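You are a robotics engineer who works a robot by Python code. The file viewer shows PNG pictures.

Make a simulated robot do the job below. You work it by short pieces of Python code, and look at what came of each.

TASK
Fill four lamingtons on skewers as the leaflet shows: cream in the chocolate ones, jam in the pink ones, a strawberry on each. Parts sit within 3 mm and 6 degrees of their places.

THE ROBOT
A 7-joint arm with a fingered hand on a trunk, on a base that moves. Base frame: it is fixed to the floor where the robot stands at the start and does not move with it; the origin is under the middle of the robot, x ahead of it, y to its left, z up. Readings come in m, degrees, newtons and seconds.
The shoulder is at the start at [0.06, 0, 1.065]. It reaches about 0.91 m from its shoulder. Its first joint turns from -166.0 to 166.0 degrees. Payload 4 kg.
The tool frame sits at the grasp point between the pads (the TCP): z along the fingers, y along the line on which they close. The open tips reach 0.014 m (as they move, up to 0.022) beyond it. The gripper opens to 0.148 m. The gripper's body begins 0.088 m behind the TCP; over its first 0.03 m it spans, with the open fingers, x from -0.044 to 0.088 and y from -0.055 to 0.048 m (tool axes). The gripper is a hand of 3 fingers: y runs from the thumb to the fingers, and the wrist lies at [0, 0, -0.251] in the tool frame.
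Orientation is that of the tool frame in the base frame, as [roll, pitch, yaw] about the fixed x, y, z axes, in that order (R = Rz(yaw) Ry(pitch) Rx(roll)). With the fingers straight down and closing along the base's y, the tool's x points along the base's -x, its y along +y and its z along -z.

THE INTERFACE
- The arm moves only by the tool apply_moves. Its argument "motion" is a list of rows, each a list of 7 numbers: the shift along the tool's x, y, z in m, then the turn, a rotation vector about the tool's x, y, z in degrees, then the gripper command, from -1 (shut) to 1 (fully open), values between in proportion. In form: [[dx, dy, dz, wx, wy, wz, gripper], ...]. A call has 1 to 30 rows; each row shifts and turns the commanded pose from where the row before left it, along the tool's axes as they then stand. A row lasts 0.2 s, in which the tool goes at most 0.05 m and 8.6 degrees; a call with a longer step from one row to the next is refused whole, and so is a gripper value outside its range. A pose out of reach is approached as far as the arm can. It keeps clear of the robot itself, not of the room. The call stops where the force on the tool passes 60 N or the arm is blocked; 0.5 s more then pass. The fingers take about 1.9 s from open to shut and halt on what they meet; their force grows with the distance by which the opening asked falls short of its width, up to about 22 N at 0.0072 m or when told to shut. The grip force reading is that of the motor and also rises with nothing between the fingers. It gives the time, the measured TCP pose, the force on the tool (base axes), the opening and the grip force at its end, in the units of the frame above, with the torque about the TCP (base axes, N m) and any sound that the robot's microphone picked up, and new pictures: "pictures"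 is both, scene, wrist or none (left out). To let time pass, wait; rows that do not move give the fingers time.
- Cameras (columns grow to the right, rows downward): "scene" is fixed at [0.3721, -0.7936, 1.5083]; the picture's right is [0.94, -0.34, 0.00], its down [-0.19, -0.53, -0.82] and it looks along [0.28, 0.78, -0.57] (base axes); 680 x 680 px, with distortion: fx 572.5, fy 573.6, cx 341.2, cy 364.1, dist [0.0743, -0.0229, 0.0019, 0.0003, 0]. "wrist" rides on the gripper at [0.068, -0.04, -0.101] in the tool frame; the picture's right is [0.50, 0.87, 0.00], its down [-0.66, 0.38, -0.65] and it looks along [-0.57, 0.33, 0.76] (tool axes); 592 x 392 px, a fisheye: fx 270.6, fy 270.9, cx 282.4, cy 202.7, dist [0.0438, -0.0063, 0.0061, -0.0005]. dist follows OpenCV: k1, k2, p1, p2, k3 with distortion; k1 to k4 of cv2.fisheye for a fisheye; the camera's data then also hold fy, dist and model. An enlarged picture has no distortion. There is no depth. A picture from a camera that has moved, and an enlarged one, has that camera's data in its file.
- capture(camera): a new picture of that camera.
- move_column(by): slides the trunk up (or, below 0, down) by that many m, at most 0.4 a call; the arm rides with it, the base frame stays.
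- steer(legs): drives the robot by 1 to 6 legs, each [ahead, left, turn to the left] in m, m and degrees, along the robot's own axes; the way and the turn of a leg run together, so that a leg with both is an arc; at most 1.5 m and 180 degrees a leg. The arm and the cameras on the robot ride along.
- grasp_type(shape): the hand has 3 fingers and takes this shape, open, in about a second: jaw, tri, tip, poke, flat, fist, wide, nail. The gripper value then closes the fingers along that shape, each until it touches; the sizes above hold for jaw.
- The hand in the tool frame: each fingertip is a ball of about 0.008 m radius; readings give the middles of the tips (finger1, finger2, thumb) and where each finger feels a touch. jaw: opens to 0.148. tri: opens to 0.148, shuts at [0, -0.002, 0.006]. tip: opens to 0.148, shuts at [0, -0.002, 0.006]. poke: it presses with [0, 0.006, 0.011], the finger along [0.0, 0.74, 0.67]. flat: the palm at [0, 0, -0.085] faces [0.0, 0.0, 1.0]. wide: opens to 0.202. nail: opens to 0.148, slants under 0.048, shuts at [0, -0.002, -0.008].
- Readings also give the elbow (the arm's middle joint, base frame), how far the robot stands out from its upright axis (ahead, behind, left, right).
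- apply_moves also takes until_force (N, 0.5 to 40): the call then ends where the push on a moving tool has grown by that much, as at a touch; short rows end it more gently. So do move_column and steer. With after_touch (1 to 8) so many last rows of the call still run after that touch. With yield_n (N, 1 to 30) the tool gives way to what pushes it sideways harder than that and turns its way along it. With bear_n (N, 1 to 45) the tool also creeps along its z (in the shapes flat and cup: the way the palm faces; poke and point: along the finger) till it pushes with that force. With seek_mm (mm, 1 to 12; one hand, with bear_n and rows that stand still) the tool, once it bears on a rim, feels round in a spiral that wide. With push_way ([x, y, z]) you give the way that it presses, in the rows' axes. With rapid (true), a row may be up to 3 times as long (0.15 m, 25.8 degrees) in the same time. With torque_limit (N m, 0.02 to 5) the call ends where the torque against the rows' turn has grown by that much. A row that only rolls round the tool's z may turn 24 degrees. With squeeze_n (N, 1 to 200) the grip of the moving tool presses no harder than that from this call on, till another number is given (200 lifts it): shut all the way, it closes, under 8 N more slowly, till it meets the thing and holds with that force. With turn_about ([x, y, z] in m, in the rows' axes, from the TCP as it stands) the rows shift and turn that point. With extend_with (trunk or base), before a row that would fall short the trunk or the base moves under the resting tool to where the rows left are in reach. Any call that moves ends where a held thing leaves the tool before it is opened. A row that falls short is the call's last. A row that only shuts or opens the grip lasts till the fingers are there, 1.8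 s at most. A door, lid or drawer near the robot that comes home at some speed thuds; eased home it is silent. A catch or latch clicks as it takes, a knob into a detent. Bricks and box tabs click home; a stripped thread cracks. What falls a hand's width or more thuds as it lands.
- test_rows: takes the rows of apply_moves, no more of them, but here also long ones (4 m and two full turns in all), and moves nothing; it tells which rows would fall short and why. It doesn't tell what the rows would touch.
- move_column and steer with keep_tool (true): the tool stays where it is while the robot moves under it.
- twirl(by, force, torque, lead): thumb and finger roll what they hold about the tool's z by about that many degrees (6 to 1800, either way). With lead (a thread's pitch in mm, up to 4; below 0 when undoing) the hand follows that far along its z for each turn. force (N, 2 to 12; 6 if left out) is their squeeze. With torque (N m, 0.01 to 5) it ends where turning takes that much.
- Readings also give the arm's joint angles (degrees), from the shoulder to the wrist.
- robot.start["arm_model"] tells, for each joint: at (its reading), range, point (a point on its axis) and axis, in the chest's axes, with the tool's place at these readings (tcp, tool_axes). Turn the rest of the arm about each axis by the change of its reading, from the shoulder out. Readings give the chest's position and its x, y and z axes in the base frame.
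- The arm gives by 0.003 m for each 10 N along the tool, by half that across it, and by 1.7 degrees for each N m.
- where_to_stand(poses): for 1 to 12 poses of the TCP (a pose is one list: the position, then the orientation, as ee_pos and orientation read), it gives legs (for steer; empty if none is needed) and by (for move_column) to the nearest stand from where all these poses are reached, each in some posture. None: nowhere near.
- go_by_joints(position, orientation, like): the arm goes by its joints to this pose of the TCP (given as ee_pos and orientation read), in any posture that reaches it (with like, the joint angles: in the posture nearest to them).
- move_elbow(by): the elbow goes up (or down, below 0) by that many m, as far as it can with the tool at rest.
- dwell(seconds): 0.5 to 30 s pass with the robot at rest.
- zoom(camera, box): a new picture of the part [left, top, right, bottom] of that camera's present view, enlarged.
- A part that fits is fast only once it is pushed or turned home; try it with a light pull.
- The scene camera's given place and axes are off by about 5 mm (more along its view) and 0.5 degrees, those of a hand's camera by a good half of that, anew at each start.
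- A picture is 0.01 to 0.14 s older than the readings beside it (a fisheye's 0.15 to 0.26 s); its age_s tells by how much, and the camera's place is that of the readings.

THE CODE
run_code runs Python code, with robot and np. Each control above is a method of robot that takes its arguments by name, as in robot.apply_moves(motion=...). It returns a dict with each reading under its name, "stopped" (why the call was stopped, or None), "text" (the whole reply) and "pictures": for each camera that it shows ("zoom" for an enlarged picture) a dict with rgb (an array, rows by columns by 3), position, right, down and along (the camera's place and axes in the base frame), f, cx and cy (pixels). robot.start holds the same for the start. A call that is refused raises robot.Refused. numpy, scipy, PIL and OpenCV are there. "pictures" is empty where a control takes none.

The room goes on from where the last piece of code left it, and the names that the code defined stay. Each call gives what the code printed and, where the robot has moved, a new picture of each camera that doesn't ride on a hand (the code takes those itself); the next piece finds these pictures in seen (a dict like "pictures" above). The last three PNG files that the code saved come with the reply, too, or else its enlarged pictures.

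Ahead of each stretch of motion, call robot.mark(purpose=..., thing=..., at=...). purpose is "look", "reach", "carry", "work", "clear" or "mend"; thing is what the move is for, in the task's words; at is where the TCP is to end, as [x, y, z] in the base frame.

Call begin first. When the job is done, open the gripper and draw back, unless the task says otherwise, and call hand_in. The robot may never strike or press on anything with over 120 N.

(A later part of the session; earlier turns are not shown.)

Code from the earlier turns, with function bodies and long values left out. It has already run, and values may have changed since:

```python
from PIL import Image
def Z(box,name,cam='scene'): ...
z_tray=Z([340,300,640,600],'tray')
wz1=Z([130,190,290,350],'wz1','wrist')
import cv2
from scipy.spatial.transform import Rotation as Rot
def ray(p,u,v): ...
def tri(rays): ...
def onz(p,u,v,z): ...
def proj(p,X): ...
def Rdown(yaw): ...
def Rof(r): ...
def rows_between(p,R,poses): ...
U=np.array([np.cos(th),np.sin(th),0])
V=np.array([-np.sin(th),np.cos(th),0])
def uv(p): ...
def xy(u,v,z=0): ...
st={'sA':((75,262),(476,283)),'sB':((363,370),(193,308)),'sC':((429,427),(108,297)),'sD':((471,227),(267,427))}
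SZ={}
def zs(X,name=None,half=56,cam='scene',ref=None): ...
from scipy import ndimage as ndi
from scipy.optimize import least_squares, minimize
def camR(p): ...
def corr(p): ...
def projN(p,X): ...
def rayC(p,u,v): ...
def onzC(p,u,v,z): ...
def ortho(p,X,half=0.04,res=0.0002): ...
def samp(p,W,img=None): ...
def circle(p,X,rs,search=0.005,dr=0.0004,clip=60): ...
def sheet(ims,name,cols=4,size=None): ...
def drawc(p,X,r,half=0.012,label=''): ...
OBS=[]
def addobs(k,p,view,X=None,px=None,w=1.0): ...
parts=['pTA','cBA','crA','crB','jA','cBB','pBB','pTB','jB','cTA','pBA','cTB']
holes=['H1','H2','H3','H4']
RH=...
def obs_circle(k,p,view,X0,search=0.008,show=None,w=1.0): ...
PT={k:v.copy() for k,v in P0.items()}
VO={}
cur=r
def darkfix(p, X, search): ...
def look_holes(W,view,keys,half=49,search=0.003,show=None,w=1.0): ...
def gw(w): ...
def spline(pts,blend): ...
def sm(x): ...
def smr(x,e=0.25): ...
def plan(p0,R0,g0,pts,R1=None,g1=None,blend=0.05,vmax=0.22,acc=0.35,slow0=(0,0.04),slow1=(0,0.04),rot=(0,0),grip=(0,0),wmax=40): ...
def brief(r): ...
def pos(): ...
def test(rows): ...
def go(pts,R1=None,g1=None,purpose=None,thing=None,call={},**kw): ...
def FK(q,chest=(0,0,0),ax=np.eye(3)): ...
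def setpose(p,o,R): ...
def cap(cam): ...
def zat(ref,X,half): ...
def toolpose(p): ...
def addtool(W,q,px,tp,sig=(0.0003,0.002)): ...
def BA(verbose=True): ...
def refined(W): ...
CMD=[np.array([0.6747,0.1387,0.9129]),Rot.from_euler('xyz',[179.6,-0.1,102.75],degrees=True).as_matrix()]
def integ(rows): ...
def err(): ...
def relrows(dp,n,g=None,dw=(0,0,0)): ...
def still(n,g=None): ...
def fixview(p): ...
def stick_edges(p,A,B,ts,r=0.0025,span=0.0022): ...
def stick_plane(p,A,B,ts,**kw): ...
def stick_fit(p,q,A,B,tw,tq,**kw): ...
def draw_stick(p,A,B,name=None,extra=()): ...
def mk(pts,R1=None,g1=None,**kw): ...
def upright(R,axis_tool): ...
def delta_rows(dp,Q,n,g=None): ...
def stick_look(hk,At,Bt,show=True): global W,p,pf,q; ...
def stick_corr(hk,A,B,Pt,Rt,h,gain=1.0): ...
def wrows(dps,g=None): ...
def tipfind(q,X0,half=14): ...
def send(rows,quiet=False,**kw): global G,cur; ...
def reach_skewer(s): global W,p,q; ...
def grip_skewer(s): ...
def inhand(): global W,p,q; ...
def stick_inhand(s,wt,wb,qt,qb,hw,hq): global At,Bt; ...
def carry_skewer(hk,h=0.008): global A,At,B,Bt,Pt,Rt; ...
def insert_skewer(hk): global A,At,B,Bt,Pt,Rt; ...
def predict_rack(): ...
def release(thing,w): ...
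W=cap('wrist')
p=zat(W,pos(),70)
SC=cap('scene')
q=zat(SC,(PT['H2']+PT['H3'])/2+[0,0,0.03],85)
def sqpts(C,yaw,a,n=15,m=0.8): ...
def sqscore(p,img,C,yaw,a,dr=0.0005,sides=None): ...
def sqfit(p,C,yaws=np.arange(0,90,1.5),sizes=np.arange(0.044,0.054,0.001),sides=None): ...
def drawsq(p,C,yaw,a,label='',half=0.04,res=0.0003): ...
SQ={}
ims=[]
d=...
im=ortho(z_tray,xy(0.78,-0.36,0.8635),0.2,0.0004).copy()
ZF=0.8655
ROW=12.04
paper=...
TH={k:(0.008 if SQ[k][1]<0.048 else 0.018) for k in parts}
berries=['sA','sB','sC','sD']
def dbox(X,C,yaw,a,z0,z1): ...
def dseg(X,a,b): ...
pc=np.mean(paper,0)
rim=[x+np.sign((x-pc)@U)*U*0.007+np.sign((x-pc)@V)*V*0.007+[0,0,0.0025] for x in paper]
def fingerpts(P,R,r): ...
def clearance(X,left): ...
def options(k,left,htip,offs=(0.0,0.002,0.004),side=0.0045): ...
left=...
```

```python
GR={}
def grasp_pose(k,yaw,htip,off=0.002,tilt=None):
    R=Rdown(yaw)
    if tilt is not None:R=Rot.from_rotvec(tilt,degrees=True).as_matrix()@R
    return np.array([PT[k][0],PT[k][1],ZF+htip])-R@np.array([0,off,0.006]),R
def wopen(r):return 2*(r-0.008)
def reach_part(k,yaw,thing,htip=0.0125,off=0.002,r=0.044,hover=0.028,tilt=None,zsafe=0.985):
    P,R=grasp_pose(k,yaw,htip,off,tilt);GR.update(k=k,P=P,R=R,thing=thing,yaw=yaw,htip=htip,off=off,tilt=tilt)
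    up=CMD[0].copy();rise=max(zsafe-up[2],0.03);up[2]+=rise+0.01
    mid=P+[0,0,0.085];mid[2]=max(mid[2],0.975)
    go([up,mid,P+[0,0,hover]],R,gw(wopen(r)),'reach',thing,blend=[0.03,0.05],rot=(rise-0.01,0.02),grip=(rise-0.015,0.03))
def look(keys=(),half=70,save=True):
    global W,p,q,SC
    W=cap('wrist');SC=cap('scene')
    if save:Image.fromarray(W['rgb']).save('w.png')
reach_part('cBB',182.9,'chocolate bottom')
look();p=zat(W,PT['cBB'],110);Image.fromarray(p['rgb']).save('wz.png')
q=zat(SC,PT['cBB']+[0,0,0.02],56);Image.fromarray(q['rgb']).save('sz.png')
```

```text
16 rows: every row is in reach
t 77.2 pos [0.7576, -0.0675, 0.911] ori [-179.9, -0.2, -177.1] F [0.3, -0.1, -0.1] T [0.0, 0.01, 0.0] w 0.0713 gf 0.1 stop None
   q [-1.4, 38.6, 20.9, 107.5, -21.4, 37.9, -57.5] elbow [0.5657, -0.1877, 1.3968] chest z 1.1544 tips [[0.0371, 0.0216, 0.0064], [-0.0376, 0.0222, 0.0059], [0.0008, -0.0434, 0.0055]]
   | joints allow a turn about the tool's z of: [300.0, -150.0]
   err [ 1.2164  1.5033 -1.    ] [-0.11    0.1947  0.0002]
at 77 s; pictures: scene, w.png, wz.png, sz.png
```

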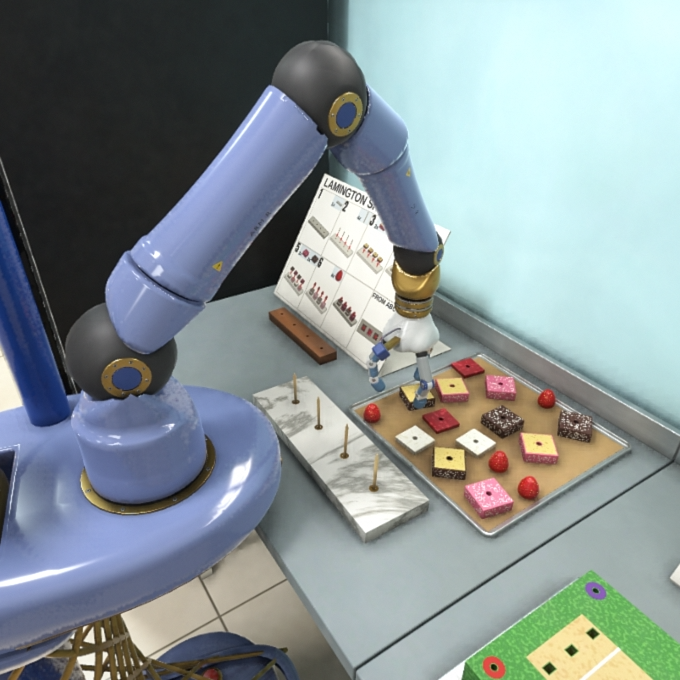

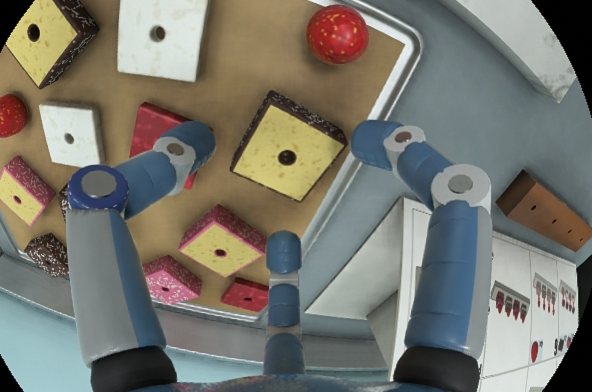

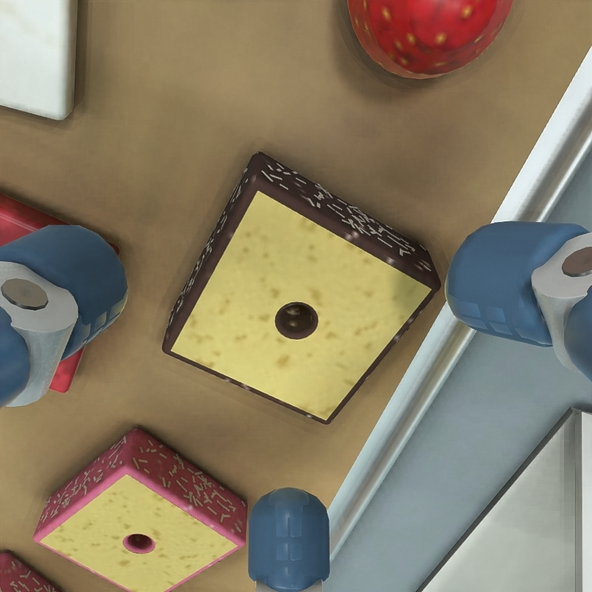

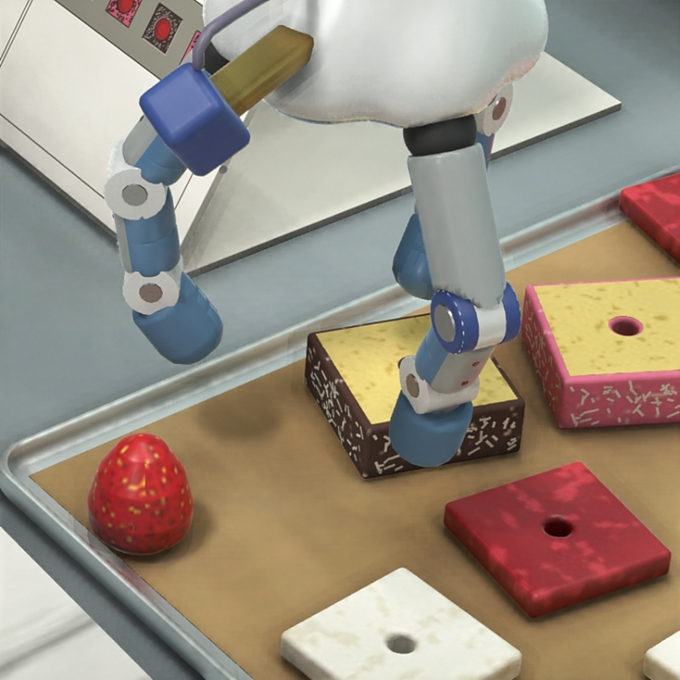

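```python
ONTRAY=list(parts)
def visible(W,X,margin=0.012):
    """is the point in the wrist picture and not behind a finger?"""
    u,v=projN(W,X);H_,W_=W['rgb'].shape[:2]
    if not(15<u<W_-15 and 15<v<H_-25) or np.hypot(u-W['cx'],v-W['cy'])>290:return False
    P,R=toolpose(W);o,_=corr(W)
    for t in cur['fingertips']:
        t=np.array(t);r=np.hypot(*t[:2]);d=np.array([t[0]/r,t[1]/r,0]);kn=d*np.interp(r,[0.008,0.025,0.044,0.082],[0.042,0.052,0.06,0.075])+[0,0,-0.04]
        pts=np.concatenate([np.linspace(t,kn,8),np.linspace(kn,d*0.036+[0,0,-0.088],8)]);pts=P+pts@R.T
        if dseg(pts,o,np.array(X)).min()<margin+0.003:return False
    return True
def survey(keys,name='c1',search=0.003):
    ims=[];ks=[k for k in keys if visible(W,PT[k]) and np.linalg.norm(PT[k]-W['position'])<0.3]
    n0=len(OBS);look_holes(W,W['view'],ks,search=search,show=ims)
    if ims and name:sheet(ims,name,8,120)
    return BA()
sd=survey(ONTRAY)
print(PT['cBB'],sd['cBB']*1e3,refined(W)[0],PT['crA'])
pf=fixview(p);print(sqfit(pf,PT['cBB']),SQ['cBB'])
```

```text
wrist(tool axes) [-1.3252 -0.0987 -0.1148] [ 0.0411 -0.0169  0.1446] sd [0.3553 0.6949 0.7635] scene [-1.5936  1.04    6.0253] [ 0.2985  0.2419 -0.1113]
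rms 0.125 [('S2t', 's', 0.4), ('pBB', 'w0', 0.36), ('cTB', 'w0', 0.35), ('pBA', 'w0', 0.28)]
[ 0.7561 -0.0671  0.8842] [0.2606 0.355  1.0043] [ 0.757  -0.0687  0.9113] [ 0.7333 -0.1598  0.8731]
(np.float64(2.98008983840964), np.float64(0.04544417114368889)) [np.float64(2.8688810846985717), 0.05]
at 77 s; pictures: c1.png
```

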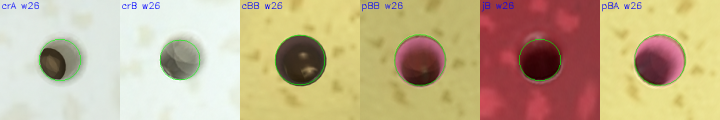

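```python
def descend_grasp(squeeze=5,until=4):
    k=GR['k'];P,R=grasp_pose(k,GR['yaw'],GR['htip'],GR['off'],GR['tilt']);Pt,Rt=refined(W);d=P-Pt;print('down by',d*1e3)
    robot.mark(purpose='reach',thing=GR['thing'],at=list(map(float,P)))
    n=6;lat=np.array([d[0],d[1],0]);f=np.diff(np.concatenate([[0],sm(np.arange(1,n+1)/3)]))
    r=send(wrows([lat*f[i]+[0,0,d[2]/n] for i in range(n)]),until_force=until,quiet=True)
    if r['stopped']:brief(r);return False
    send(still(1,-1),squeeze_n=squeeze);return True
ok=descend_grasp()
look(save=False);p=zat(W,pos(),110);Image.fromarray(p['rgb']).save('wz.png')
q=zat(SC,pos(),56);Image.fromarray(q['rgb']).save('sz.png')
```

```text
down by [ -0.7734  -0.3558 -27.3005]
t 78.6 pos [0.7561, -0.0691, 0.8982] ori [-180.0, -0.2, -177.1] F [0.1, -0.5, 0.3] T [0.04, -0.02, -0.03] w 0.0717 gf 0.1 stop stopped in row 5: the force on the tool changed by as much as was asked; the commanded pose now lies on the row's line, as far along as the tool got
   q [-1.9, 40.0, 20.1, 107.9, -22.2, 36.0, -56.9] elbow [0.5732, -0.1869, 1.3898] chest z 1.1543 tips [[0.0371, 0.0216, 0.0064], [-0.0389, 0.0225, 0.006], [0.0008, -0.0434, 0.0055]]
   | touch: [-, [-0.0391, 0.0222, 0.0148], -]
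   | joints allow a turn about the tool's z of: [300.0, -150.0]
   | stopped in row 5: the force on the tool changed by as much as was asked; the commanded pose now lies on the row's line, as far along as the tool got
at 79 s; pictures: scene, wz.png, sz.png
```

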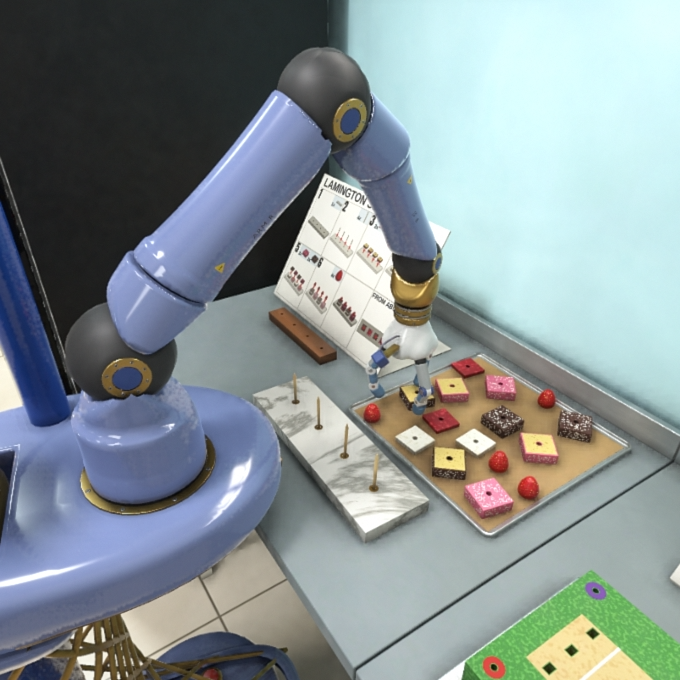

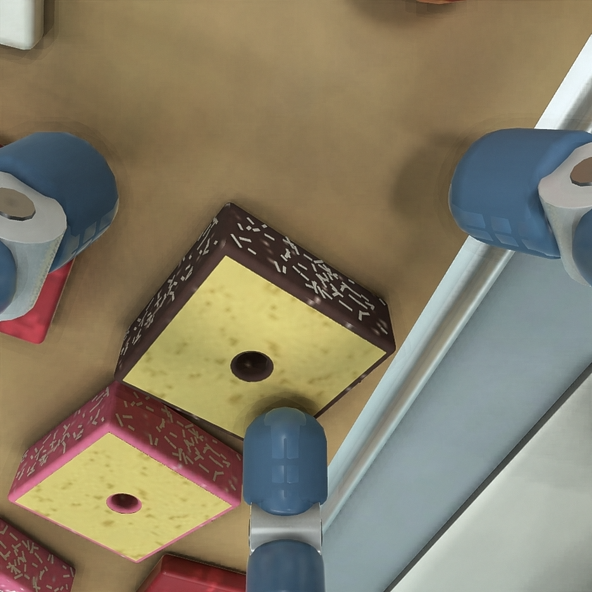

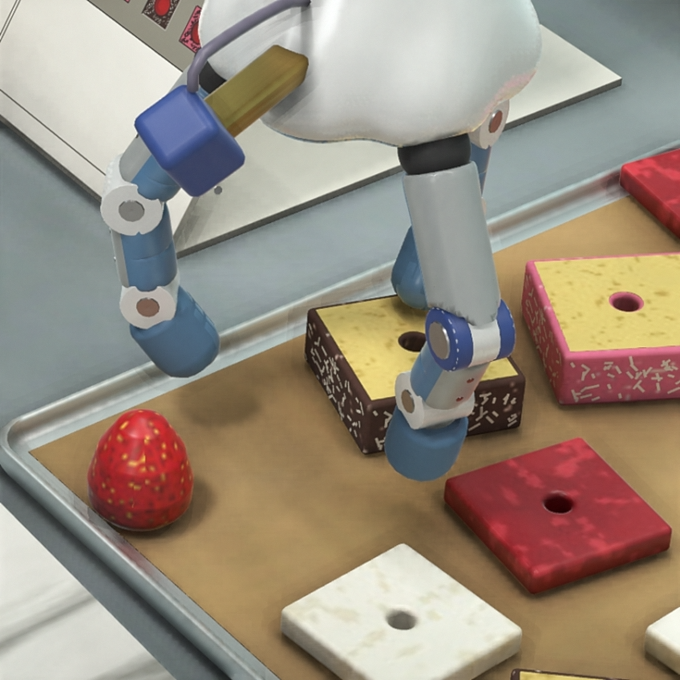

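```python
X,e=tri([rayC(p,252,366),rayC(q,410,342)]);print('cake now',X,uv(X),e,'was',PT['cBB'],W['age_s'],SC['age_s'])
def scene_check(keys,search=0.003,name='c1'):
    ims=[]
    for k in keys:
        z=zat(SC,PT[k],56);X0=PT[k];s=search
        if k.startswith('cT'):X0=darkfix(z,X0,search);s=0.0008
        X,r,sc=circle(z,X0,RH[k],s);print(k,np.round((X-PT[k])[:2]*1e3,1),round(r*2e3,1),end='; ');ims.append(drawsq(z,PT[k],*SQ[k],k,0.045,0.0004))
    print();sheet(ims,name,4)
scene_check([k for k in ONTRAY if k!='cBB'])
zz=zat(SC,xy(0.78,-0.35,0.87),150);Image.fromarray(zz['rgb']).save('sz.png')
```

```text
cake now [ 0.7838 -0.0618  0.8858] [ 0.7508 -0.2333] 0.0007733032480128057 was [ 0.7561 -0.0671  0.8842] 0.241 0.089
pTA [-0.  0.] 7.8; cBA [0.  0.1] 10.2; crA [-0.  0.] 7.8; crB [0.1 0. ] 7.9; jA [0.1 0.2] 8.4; pBB [-0.   0.1] 10.3; pTB [-0.1 -0.3] 7.9; jB [ 0. -0.] 8.3; cTA [0.2 0.2] 7.9; pBA [0.  0.1] 10.2; cTB [-0.1 -0.1] 8.1;
at 79 s; pictures: c1.png, sz.png
```

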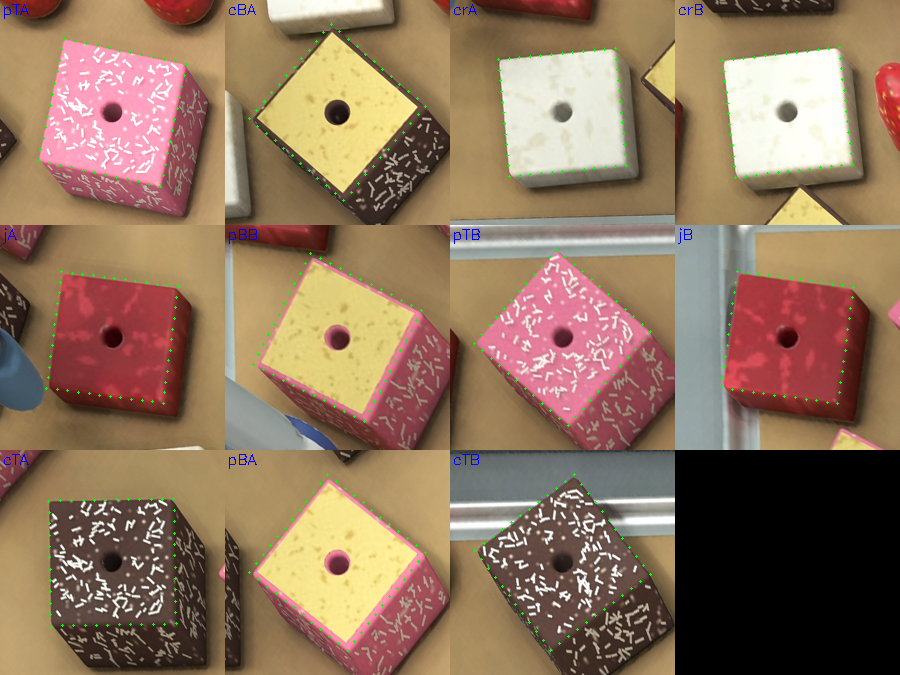

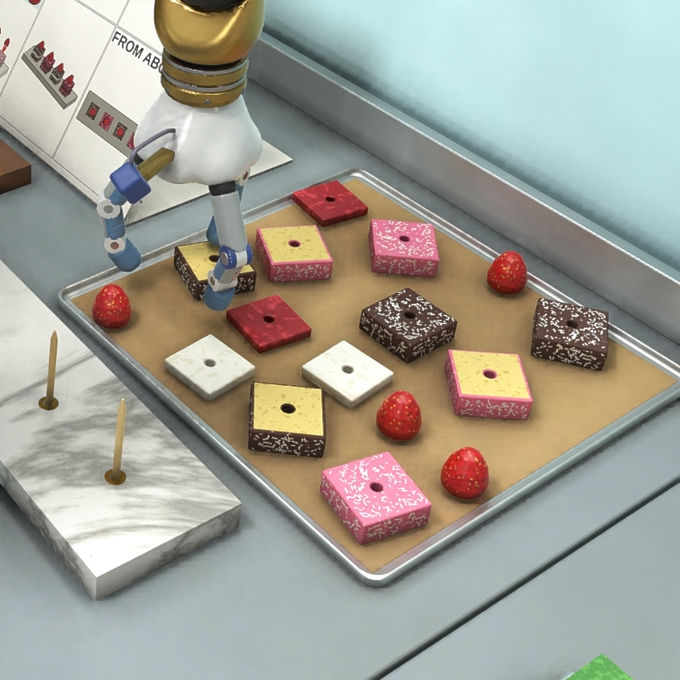

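```python
def retire(k):
    n=sum(1 for x in PT if x.startswith(k+'_'));nk='%s_%d'%(k,n);PT[nk]=PT[k].copy()
    for o in OBS:
        if o['k']==k:o['k']=nk
retire('cBB');PT['cBB']=np.array([X[0],X[1],0.8842])
ims=[];z=zat(W,PT['cBB'],49);obs_circle('cBB',z,W['view'],PT['cBB'],0.004,ims);addobs('cBB',q,'s',px=(411,342),w=0.3)
sd=survey([k for k in ONTRAY if k!='cBB'],None)
pf=fixview(p);y,a_=sqfit(pf,PT['cBB']);SQ['cBB'][0]=y;print(PT['cBB'],uv(PT['cBB']),y,a_,refined(W)[0])
ims.append(drawsq(pf,PT['cBB'],y,a_,'',0.07,0.0003));sheet(ims,'c1')
options('cBB',ONTRAY+berries,0.0125);options('cBB',ONTRAY+berries,0.014,side=0.0035)
```

```text
wrist(tool axes) [-1.1265  0.023   0.0836] [-0.0223 -0.0369  0.1444] sd [0.3133 0.6786 0.7596] scene [-2.0191  1.3572  6.1803] [ 0.3208  0.2682 -0.1531]
rms 0.158 [('cBB', 's', 1.13), ('S2t', 's', 0.4), ('pBB', 'w0', 0.39), ('cTB', 'w0', 0.33)]
[ 0.7855 -0.0605  0.8845] [ 0.7528 -0.2324] 85.57484986350492 0.045405215591116516 [ 0.7567 -0.0694  0.8974]
   cBB yaw 85.6 r 43.9 ['jA -1.2', 'jA -0.9', 'jA -0.6']
   cBB yaw 175.6 r 43.9 ['jA -2.6', 'jA -3.7', 'jA -4.0']
   cBB yaw 265.6 r 43.9 ['pBB -9.6', 'pBB -11.3', 'pBB -13.3']
   cBB yaw -4.4 r 43.9 ['pBB -4.6', 'pBB -6.2', 'pBB -7.9']
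   cBB yaw 85.6 r 42.7 ['jA 0.6', 'jA 0.9', 'jA 1.2']
   cBB yaw 175.6 r 42.7 ['pBB -0.9', 'jA -1.8', 'jA -2.4']
   cBB yaw 265.6 r 42.7 ['pBB -8.2', 'pBB -10.2', 'pBB -12.2']
   cBB yaw -4.4 r 42.7 ['pBB -4.5', 'pBB -6.2', 'pBB -7.7']
at 79 s; pictures: c1.png
```

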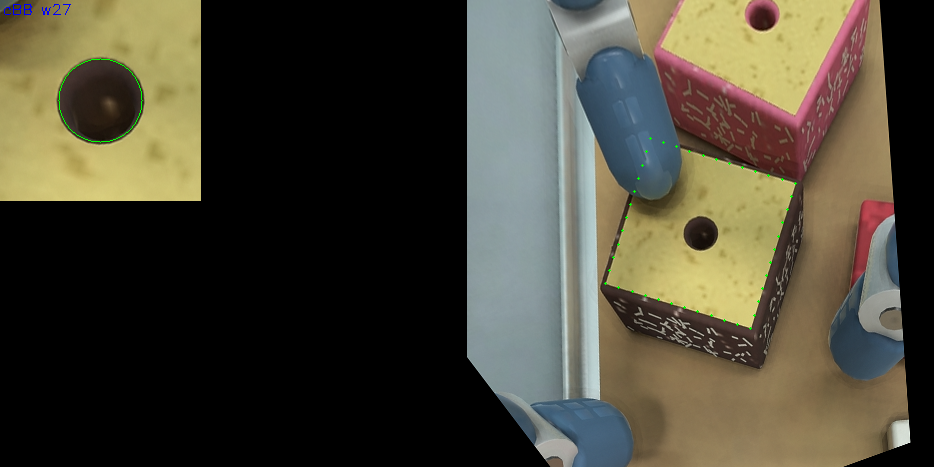

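```python
OBS[:]=[o for o in OBS if not(o['k']=='cBB' and o['view']=='s')]
options('pBB',ONTRAY+berries,0.0125);options('pBB',ONTRAY+berries,0.014,side=0.0035)
def topmap(fing=(),name='c1',c=(0.79,-0.30),half=0.14):
    res=2*half/900;im=np.full((900,900,3),255,np.uint8);f=lambda X:(int(450-(X@V-c[1])/res),int(450-(X@U-c[0])/res))
    for k in ONTRAY:
        P,_=sqpts(PT[k],*SQ[k],2,1.0);cv2.polylines(im,[np.array([f(x) for x in P[:,0]])],True,(0,0,0) if TH[k]>0.01 else (200,0,0),2);cv2.putText(im,k,f(PT[k]),0,0.6,(0,0,0),1)
    for k in berries:cv2.circle(im,f(PT[k]),int(0.0155/res),(255,0,0),2)
    for i in range(4):cv2.line(im,f(rim[i]),f(rim[(i+1)%4]),(160,160,160),int(0.006/res))
    for (P,R,r),col in zip(fing,[(0,0,255),(0,160,0),(255,0,255),(0,200,200)]):
        X=fingerpts(P,R,r)
        for i in (0,10,20):cv2.circle(im,f(X[i]),int(0.0085/res),col,2)
    Image.fromarray(im).save(name+'.png')
topmap([(*grasp_pose('cBB',85.6,0.0135,0.004),0.0427),(*grasp_pose('cBB',175.6,0.0135,0.0),0.0427)])
```

```text
pBB yaw 75.6 r 43.9 ['cBB -9.6', 'cBB -10.0', 'cBB -11.9']
   pBB yaw 165.6 r 43.9 ['cBB 2.1', 'cBB 0.7', 'cBB -0.6']
   pBB yaw 255.6 r 43.9 ['jA 3.1', 'jA 3.8', 'pTB 3.7']
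   pBB yaw -14.4 r 43.9 ['cBB -8.2', 'cBB -7.9', 'cBB -7.5']
   pBB yaw 75.6 r 42.7 ['cBB -8.1', 'cBB -8.8', 'cBB -10.8']
   pBB yaw 165.6 r 42.7 ['cBB 2.4', 'cBB 1.1', 'cBB 0.2']
   pBB yaw 255.6 r 42.7 ['jA 4.8', 'jA 5.4', 'pTB 5.1']
   pBB yaw -14.4 r 42.7 ['cBB -7.1', 'cBB -6.8', 'cBB -6.5']
at 79 s; pictures: c1.png
```

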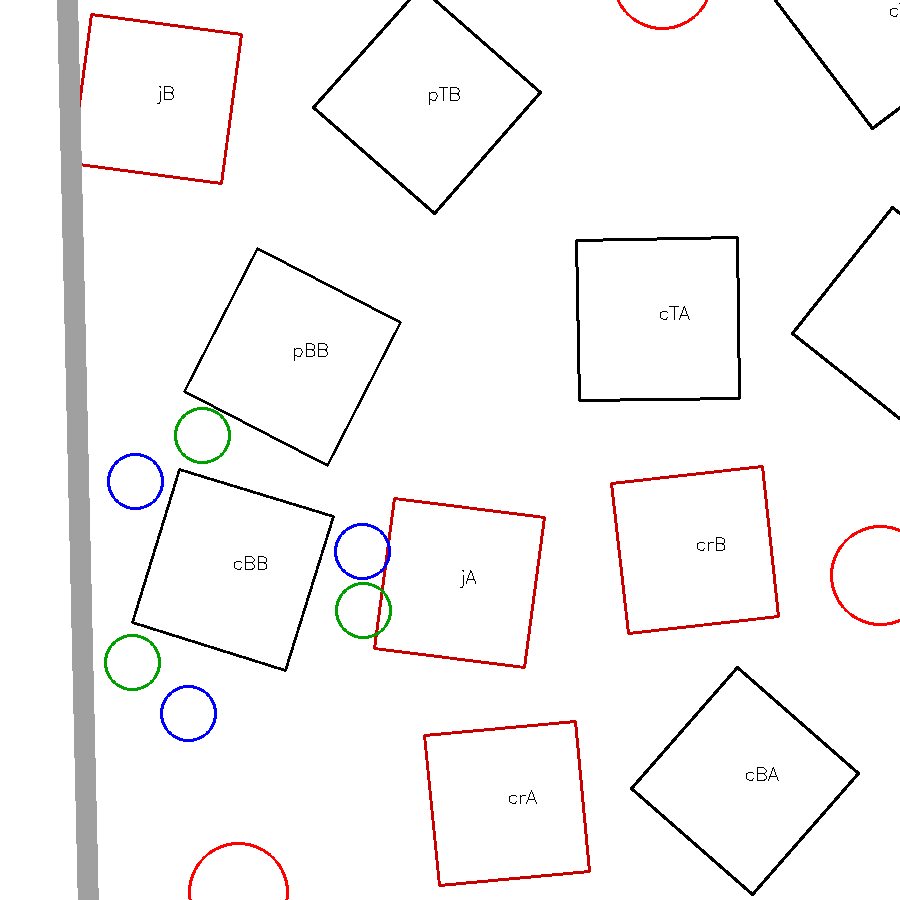

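```python
P,R=grasp_pose('cBB',85.6,0.0135,0.003);GR.update(k='cBB',P=P,R=R,yaw=85.6,htip=0.0135,off=0.003,tilt=None)
go([CMD[0]+[0,0,0.022],P+[0,0,0.036],P+[0,0,0.02]],R,gw(wopen(0.0427)),'mend','chocolate bottom',blend=0.012,rot=(0.008,0.005),grip=(0.008,0.005))
def hover_check(show=True):
    """look from the hover pose; both cameras must show the part where the map has it"""
    global p,q
    k=GR['k'];look(save=False);p=zat(W,PT[k],110);q=zat(SC,PT[k],56);X0=PT[k].copy()
    n0=len(OBS);survey(ONTRAY,None);got=any(o['k']==k for o in OBS[n0:])
    pf=fixview(p);y,a_=sqfit(pf,PT[k],yaws=SQ[k][0]+np.arange(-6,6.1,1.5));print(k,'seen',got,'moved',(PT[k]-X0)*1e3,'yaw',round(y,1),round(SQ[k][0],1),'size',round(a_*1e3,1))
    Pt,Rt=refined(W);ims=[]
    for pic in (pf,q):
        im=drawsq(pic,PT[k],*SQ[k],k,0.06,0.0003);n=im.shape[0]//2
        for t in cur['fingertips']:
            d=GR['R']@np.array(t)+GR['P']-PT[k];cv2.circle(im,(int(n-d@V/0.0003),int(n-d@U/0.0003)),27,(0,0,255),1)
        ims.append(im)
    sheet(ims,'c1');return got
hover_check()
```

```text
15 rows: every row is in reach
t 82.0 pos [0.7812, -0.059, 0.9033] ori [-179.7, 0.3, 85.6] F [1.1, 0.0, -0.8] T [-0.01, 0.0, 0.0] w 0.0696 gf 0.1 stop None
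   q [-19.9, 40.8, -2.4, 100.8, 2.4, 38.7, 20.6] elbow [0.5655, -0.1236, 1.3861] chest z 1.1544 tips [[0.0367, 0.0213, 0.0063], [-0.0373, 0.0219, 0.0056], [0.0002, -0.0427, 0.0053]]
   | joints allow a turn about the tool's z of: [190.0, -240.0]
   err [-1.3123  1.3026 -1.7   ] [-0.2761  0.3221 -0.0008]
wrist(tool axes) [-1.1856 -0.0271  0.002 ] [ 0.0147 -0.0091  0.1849] sd [0.3006 0.6737 0.7591] scene [-1.6311  1.5051  6.5016] [ 0.3215  0.2448 -0.0989]
rms 0.126 [('S2t', 's', 0.42), ('pBB', 'w0', 0.4), ('cTB', 'w0', 0.35), ('pBA', 'w0', 0.28)]
cBB seen True moved [ 0.151   0.2241 -0.4118] yaw 85.2 85.6 size 45.4
at 82 s; pictures: scene, c1.png
```

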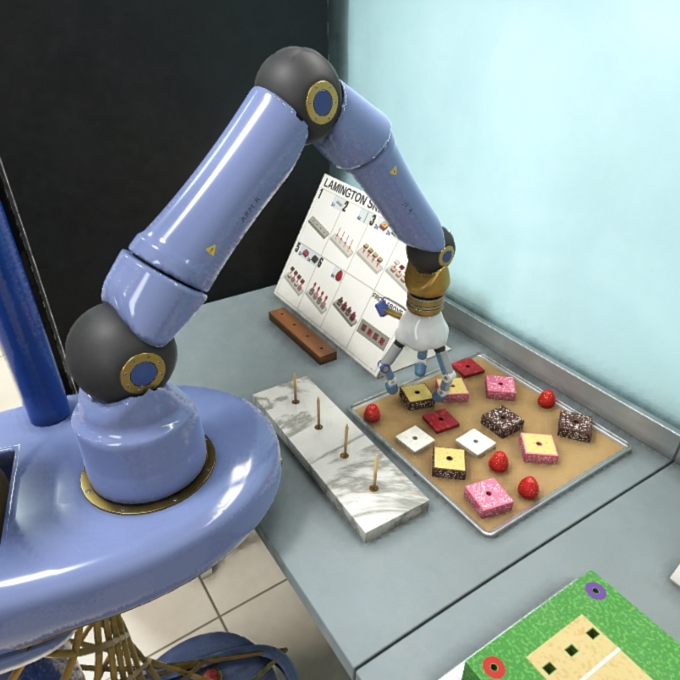

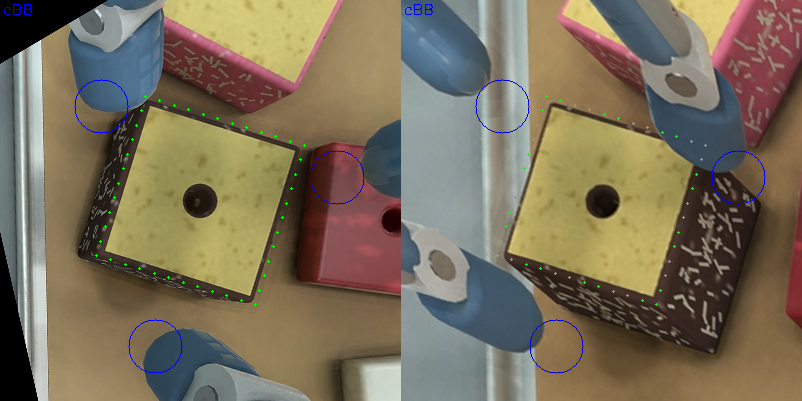

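```python
ok=descend_grasp()
look(save=False);p=zat(W,pos(),110);Image.fromarray(p['rgb']).save('wz.png')
q=zat(SC,pos(),56);Image.fromarray(q['rgb']).save('sz.png')
```

```text
down by [ -0.6804  -1.307  -20.7872]
t 85.3 pos [0.7815, -0.0602, 0.8833] ori [-179.8, 0.3, 85.7] F [0.0, -0.8, -0.2] T [0.01, -0.05, -0.01] w 0.0484 gf 5.0 stop None
   q [-19.6, 43.2, -2.3, 101.1, 2.5, 36.0, 20.2] elbow [0.5727, -0.1228, 1.3736] chest z 1.1544 tips [[0.0303, 0.0169, 0.0068], [-0.0317, 0.0185, 0.0064], [-0.0001, -0.0265, 0.0047]]
   | mean force: [0.12, 0.02, 0.2]
   | touch: [[0.0241, 0.0162, 0.0056], [-0.0257, 0.0184, 0.006], [-0.0001, -0.0211, 0.0048]]
   | joints allow a turn about the tool's z of: [200.0, -240.0]
   err [-0.3318  1.4096 -0.9128] [-0.284   0.2222  0.0995]
at 85 s; pictures: scene, wz.png, sz.png
```

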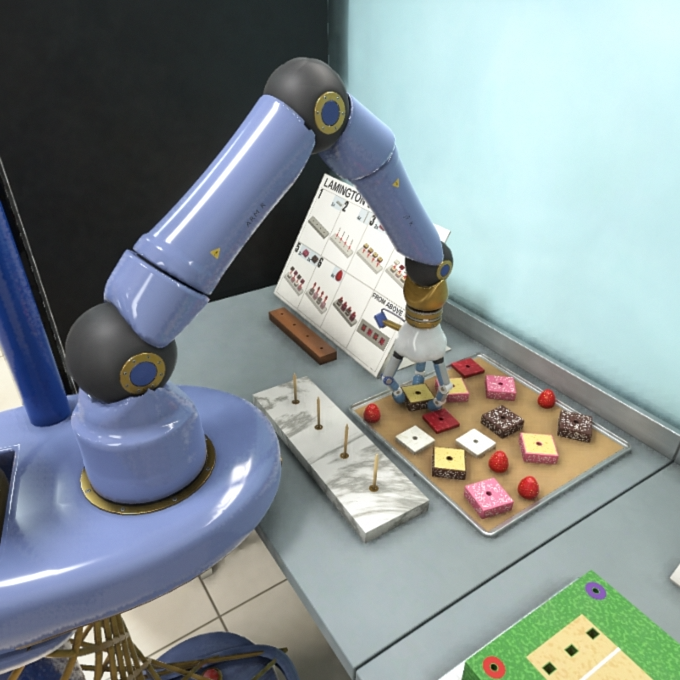

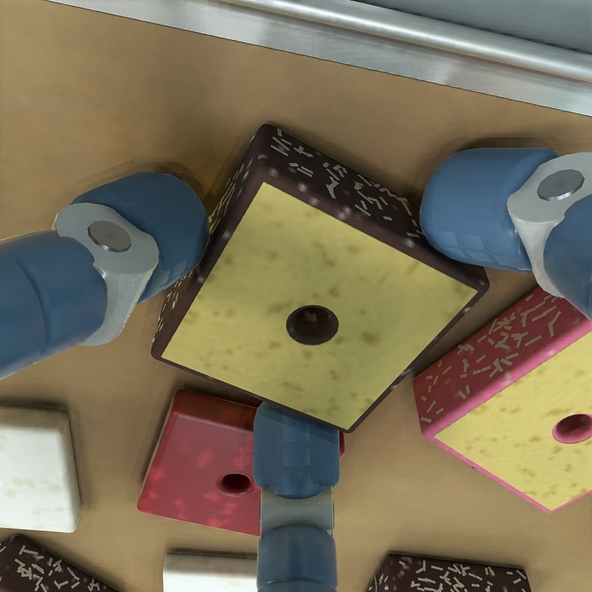

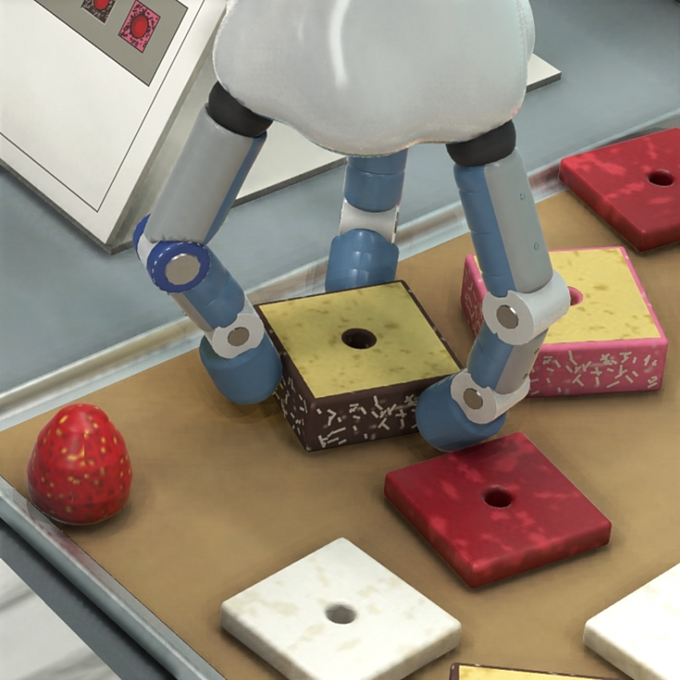

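```python
def kind(k):return 'fill' if TH[k]<0.01 else 'bot' if k[1]=='B' else 'top'
MOD={'bot':(0.0455,0.0051),'top':(0.0495,0.004),'fill':(0.0465,0.004)}
def part_model(k,hole=True):
    a_,r=MOD[kind(k)];P=[];N=[];T=[]
    for i in range(4):
        n=np.array([np.cos(i*np.pi/2),np.sin(i*np.pi/2),0]);t=np.array([-n[1],n[0],0])
        for s in np.linspace(-0.018,0.018,9):P.append(n*a_/2+t*s);N.append(n);T.append(t*0.0022)
    if hole:
        for an in np.linspace(0,2*np.pi,16,endpoint=False):
            n=np.array([np.cos(an),np.sin(an),0]);P.append(n*r);N.append(n);T.append(np.array([-n[1],n[0],0])*0.0006)
    return np.array(P),np.array(N),np.array(T)
def fingerchain(W,tips=None):
    P,R=refined(W);out=[]
    for t in (cur['fingertips'] if tips is None else tips):
        t=np.array(t);r=np.hypot(*t[:2]);d=np.array([t[0]/r,t[1]/r,0]);kn=d*np.interp(r,[0.008,0.025,0.044,0.082],[0.042,0.052,0.06,0.075])+[0,0,-0.04]
        out.append(np.concatenate([np.linspace(t,kn,12),np.linspace(kn,d*0.036+[0,0,-0.088],10)]))
    return P+np.concatenate(out)@R.T
def unhidden(pic,X,chain,rad=0.0105):
    o,_=corr(pic);d=o-X;L=np.linalg.norm(d,axis=1);d/=L[:,None]
    v=chain[None]-X[:,None];t=np.einsum('ijk,ik->ij',v,d);dist=np.linalg.norm(v-t[...,None]*d[:,None],axis=-1)
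    return ~((dist<rad)&(t>-0.002)).any(1)
def part_fit(k,C0,R0,pics,chain=None,spans=(0.003,0.0012,0.0006),hole=True,prior=(0.004,4.0),free_view=True):
    """C0: middle of the top face, R0: its axes. Returns C,R and the shift of the wrist view"""
    P,N,T=part_model(k,hole);C=np.array(C0,float);R=R0.copy();sh=np.zeros(3);imgs=[x['rgb'].astype(np.float32) for x in pics]
    for span in spans:
        E=[]
        for pi,(pic,img) in enumerate(zip(pics,imgs)):
            s_=sh if pic['cam']=='wrist' else np.zeros(3)
            X=C+P@R.T-s_;n=N@R.T;t=T@R.T;ok=unhidden(pic,X,chain) if chain is not None else np.ones(len(X),bool)
            u=projN(pic,X);ok&=(u>8).all(1)&(u[:,0]<img.shape[1]-8)&(u[:,1]<img.shape[0]-8)
            s=np.arange(-span-0.0004,span+0.0004,0.00005);L=np.linspace(-1,1,13)
            v=np.median(samp(pic,X[:,None,None]+s[None,:,None,None]*n[:,None,None]+L[None,None,:,None]*t[:,None,None],img),axis=2)
            g=np.linalg.norm(ndi.gaussian_filter1d(v,4,axis=1,order=1,mode='nearest'),axis=-1)*np.exp(-0.5*(s/span/1.2)**2);i=g.argmax(1);gm=g.max(1);ok&=gm>0.7
            o,_=corr(pic);Y=X+s[i][:,None]*n;m=np.cross(t,Y-o);m/=np.linalg.norm(m,axis=1)[:,None]
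            E.append((P[ok],m[ok],np.einsum('ij,ij->i',m[ok],Y[ok]),pic['cam']=='wrist'))
        def res(x):
            Rn=Rot.from_rotvec(x[3:6]).as_matrix()@R0;out=[]
            for Pk,m,c,isw in E:out.append((np.einsum('ij,ij->i',m,C0+x[:3]+Pk@Rn.T-(x[6:9] if isw else 0))-c)/0.0003)
            return np.concatenate(out+[x[:3]/prior[0],x[3:6]/np.radians(prior[1]),x[6:9]/(0.0003 if free_view else 1e-5)])
        x0=np.concatenate([C-C0,Rot.from_matrix(R@R0.T).as_rotvec(),sh]);s=least_squares(res,x0,loss='cauchy',x_scale=1e-3);x=s.x
        C=C0+x[:3];R=Rot.from_rotvec(x[3:6]).as_matrix()@R0;sh=x[6:9]
    n=[len(e[0]) for e in E];f=np.abs(s.fun[:sum(n)])<1.3
    return C,R,sh,(n,round(float(f.mean()),2))
def part_draw(k,C,R,pic,sh=0,size=450):
    P,_,_=part_model(k);im=pic['rgb'].copy()
    for u in projN(pic,C+P@R.T-(sh if pic['cam']=='wrist' else 0)):cv2.circle(im,(int(round(u[0])),int(round(u[1]))),2,(0,255,0),-1)
    return cv2.resize(im,(size,size),interpolation=cv2.INTER_AREA)
def Rz(a):return Rot.from_euler('z',a,degrees=True).as_matrix()
def pose_txt(R):
    return 'yaw %.1f tilt (%.1f, %.1f)'%((np.degrees(np.arctan2(R[1,0],R[0,0]))-ROW+45)%90-45,*np.degrees(R[:2,2]))
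IH={}
def held_fit(C0=None,R0=None,hole=True,name='c1',**kw):
    global p,q
    k=GR['k'];look(save=False);Pt,Rt=toolpose(W)
    if C0 is None:C0=Pt+Rt@IH['C'];R0=Rt@IH['R']
    p=zat(W,C0,100);q=zat(SC,C0,56)
    C,R,sh,info=part_fit(k,C0,R0,[p,q],fingerchain(W),hole=hole,**kw)
    Pt=Pt+sh;IH.update(C=Rt.T@(C-Pt),R=Rt.T@R,Cw=C,Rw=R,Pt=Pt,Rt=Rt)
    print('held',k,C,pose_txt(R),'in hand',IH['C']*1e3,'view shift',sh*1e3,info)
    sheet([part_draw(k,C,R,x,sh) for x in (p,q)],name)
    return C,R
C_,R_=held_fit(PT['cBB'],Rz(SQ['cBB'][0]))
def tip_find(i,ref=None,search=0.006,X0=None,below=0.012):
    H=PT['H%d'%i];z=zat(SC if ref is None else ref,H+[0,0,0.05],56);img=z['rgb'].astype(np.float32);o,_=corr(z)
    X0=H+[0,0,0.064] if X0 is None else X0;piv=H-[0,0,0.008]
    ds=np.concatenate([np.linspace(0.0005,0.0065,8),np.linspace(0.008,max(below,0.009),5)]);rs=np.interp(ds,[0,0.0068],[0.0008,0.0025])
    def sc(T):
        ax=T-piv;ax/=np.linalg.norm(ax,axis=1)[:,None];h=np.cross(ax,T-o);h/=np.linalg.norm(h,axis=1)[:,None];up=np.cross(T-o,h);up/=np.linalg.norm(up,axis=1)[:,None];up*=np.sign((up*ax).sum(1))[:,None]
        Cc=T[:,None]-ds[None,:,None]*ax[:,None];tot=0
        for sg in (-1,1):
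            d=samp(z,Cc+sg*h[:,None]*(rs[None,:,None]+0.0005),img)-samp(z,Cc+sg*h[:,None]*(rs[None,:,None]-0.0004),img);tot=tot+np.sqrt(np.linalg.norm(d,axis=-1)).sum(1)
        d=samp(z,T+up*0.0011,img)-samp(z,T+up*0.0001,img);return tot+4*np.sqrt(np.linalg.norm(d,axis=-1))
    g=np.arange(-search,search,0.00015);T=X0+np.array([[a,b,0] for a in g for b in g]);s=sc(T);T=T[s.argmax()]
    u=projN(z,T);im=cv2.resize(cv2.getRectSubPix(z['rgb'],(60,60),(float(u[0]),float(u[1]+15))),None,fx=4,fy=4,interpolation=cv2.INTER_CUBIC);cv2.circle(im,(120,60),3,(255,0,255),1)
    return T,im
TIP={};ims=[]
for i in (1,2,3,4):
    TIP[i],im=tip_find(i);ims.append(im);print(i,(TIP[i]-PT['H%d'%i])*1e3)
print((PT['K1']-PT['H1'])*1e3,(PT['K4']-PT['H4'])*1e3);sheet(ims,'c2')
```

```text
held cBB [ 0.7857 -0.0627  0.8844] yaw -16.0 tilt (-0.2, -0.7) in hand [-1.5039  3.8665 -2.9348] view shift [ 0.0518 -0.8291 -1.6765] ([52, 44], 1.0)
1 [-0.9  -4.95 64.  ]
2 [ 0.3 -1.2 64. ]
3 [ 3.45 -1.5  64.  ]
4 [ 2.85  0.75 64.  ]
[-0.8345 -4.2674 64.2428] [ 3.7163  2.0374 64.0518]
at 85 s; pictures: c1.png, c2.png
```

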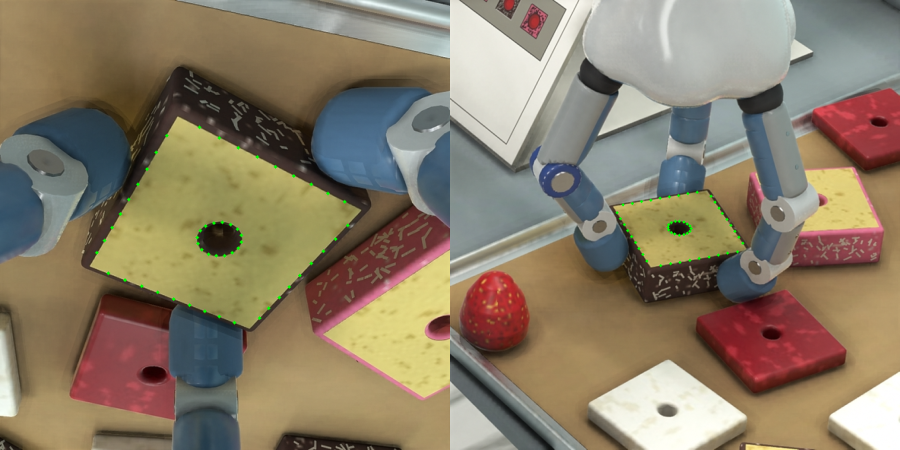

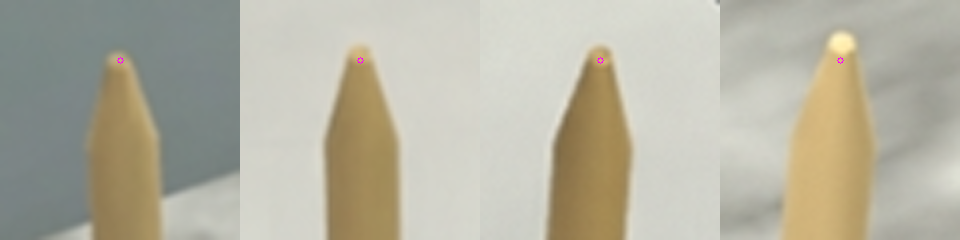

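```python
TIP[1]=PT['H1']+[-0.00085,-0.0044,0.064];TIP[2]=PT['H2']+[0.0005,-0.0005,0.064];TIP[3]=PT['H3']+[0.0037,-0.0009,0.064];TIP[4]=PT['H4']+[0.0037,0.002,0.064]
def height(k):return TH[k]+(0.0008 if kind(k)=='bot' else 0)
def place_R(toolyaw):
    best=None
    for i in range(4):
        R=Rz(ROW+90*i)@IH['R'].T;e=Rot.from_matrix(R@Rdown(toolyaw).T).magnitude()
        if best is None or e<best[0]:best=(e,R)
    return best[1]
def carry_part(i,toolyaw=102,gap=0.006,lift=0.05,ztravel=None):
    k=GR['k'];GR['i']=i;R=place_R(toolyaw);top=TIP[i]+[0,0,gap+height(k)];tgt=top-R@IH['C']
    zt=tgt[2]+0.016 if ztravel is None else ztravel
    a=CMD[0].copy();a[2]=max(zt-0.01,a[2]+lift);b=tgt.copy();b[2]=zt+0.006
    go([a,b,tgt],R,None,'carry',GR['thing'],blend=[0.07,0.025],slow0=(0.012,0.05),slow1=(0.005,0.04),rot=(0.03,0.03),vmax=0.2)
    if ONTRAY.count(k):ONTRAY.remove(k)
    C,R=held_fit();bot=C-R[:,2]*height(k);print('   hole - tip',(bot-TIP[i])*1e3)
carry_part(1)
```

```text
11 rows: every row is in reach
t 87.9 pos [0.5667, -0.0159, 0.9689] ori [-179.1, 1.2, 101.6] F [1.1, -0.2, -0.3] T [0.03, 0.0, -0.03] w 0.0486 gf 4.9 stop None
   q [-35.2, 12.5, 4.5, 136.0, -3.1, 32.8, 30.7] elbow [0.4198, -0.1418, 1.4768] chest z 1.1544 tips [[0.0303, 0.0169, 0.0068], [-0.0317, 0.0185, 0.0064], [-0.0001, -0.0265, 0.0047]]
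   | touch: [[0.0235, 0.0169, 0.0068], [-0.0263, 0.0181, 0.0061], [0.0005, -0.021, 0.0059]]
   | joints allow a turn about the tool's z of: [210.0, -260.0]
   err [-0.4565  0.7717 -0.2564] [-0.3388  0.4967 -0.1274]
held cBB [ 0.5716 -0.0163  0.9706] yaw -0.0 tilt (0.7, 0.6) in hand [-1.4749  3.8798 -3.26  ] view shift [ 0.0378 -0.076  -1.3591] ([52, 43], 1.0)
   hole - tip [0.0956 0.8102 4.513 ]
at 88 s; pictures: scene, c1.png
```

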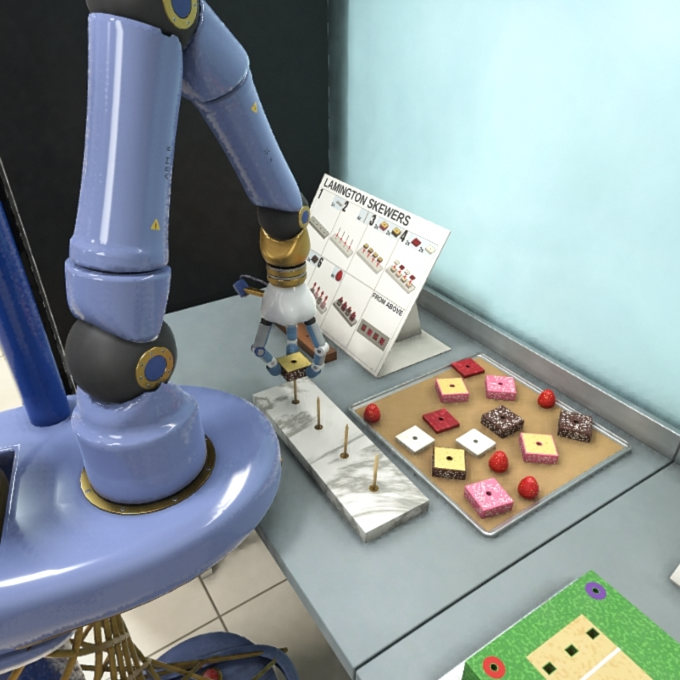

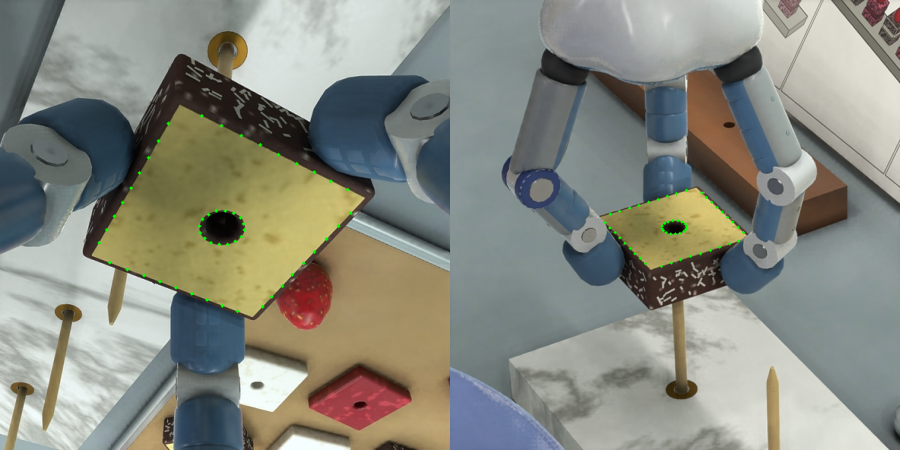

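```python
ims=[]
for k in ('H1','H3','H4'):obs_circle(k,zat(W,PT[k],49),W['view'],PT[k],0.003,ims)
sd=BA();print(VO[W['view']]*1e3);sheet(ims,'c2')
pf=fixview(p)
for a_ in (0.045,0.0455,0.046):
    MOD['bot']=(a_,0.0051);C,R,sh,info=part_fit('cBB',IH['Cw'],IH['Rw'],[pf,q],fingerchain(W));print(a_,C,pose_txt(R),sh*1e3,info)
    C,R,sh,info=part_fit('cBB',IH['Cw'],IH['Rw'],[pf],fingerchain(W),free_view=False);print('   wrist only',C,pose_txt(R))
X1=circle(pf,IH['Cw'],[0.0051],0.001);X2=circle(q,IH['Cw'],[0.0051],0.001)
print(tri([rayC(pf,*projN(pf,X1[0])),rayC(q,*projN(q,X2[0]))]),X1[1],X2[1])
```

```text
wrist(tool axes) [-1.07    0.0079  0.0233] [-0.0105 -0.0214  0.179 ] sd [0.2997 0.672  0.7567] scene [-1.8979  1.6691  6.4679] [ 0.3289  0.2575 -0.113 ]
rms 0.124 [('S2t', 's', 0.4), ('pBB', 'w0', 0.4), ('cTB', 'w0', 0.34), ('S3t', 's', 0.27)]
[ 0.9535 -0.163   1.9134 -1.2632 -1.042  -0.0452]
0.045 [ 0.5717 -0.0156  0.9701] yaw -0.0 tilt (0.6, 0.2) [-0.1012 -0.0413 -5.242 ] ([52, 43], 1.0)
   wrist only [ 0.5719 -0.0157  0.9752] yaw -0.0 tilt (0.8, 0.7)
0.0455 [ 0.5715 -0.0163  0.9706] yaw -0.1 tilt (0.7, 0.6) [-0.9744 -0.0126 -3.6625] ([52, 43], 1.0)
   wrist only [ 0.5725 -0.0163  0.9742] yaw -0.1 tilt (0.8, 0.8)
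0.046 [ 0.5714 -0.0168  0.9709] yaw -0.1 tilt (1.3, 0.8) [-1.6128 -0.0014 -2.5054] ([52, 43], 0.99)
   wrist only [ 0.5731 -0.0169  0.9732] yaw -0.0 tilt (0.9, 0.7)
(array([ 0.5724, -0.0175,  0.9721]), np.float64(0.0012960547171403747)) 0.005243272243940283 0.0050311587693149355
at 88 s; pictures: c2.png
```

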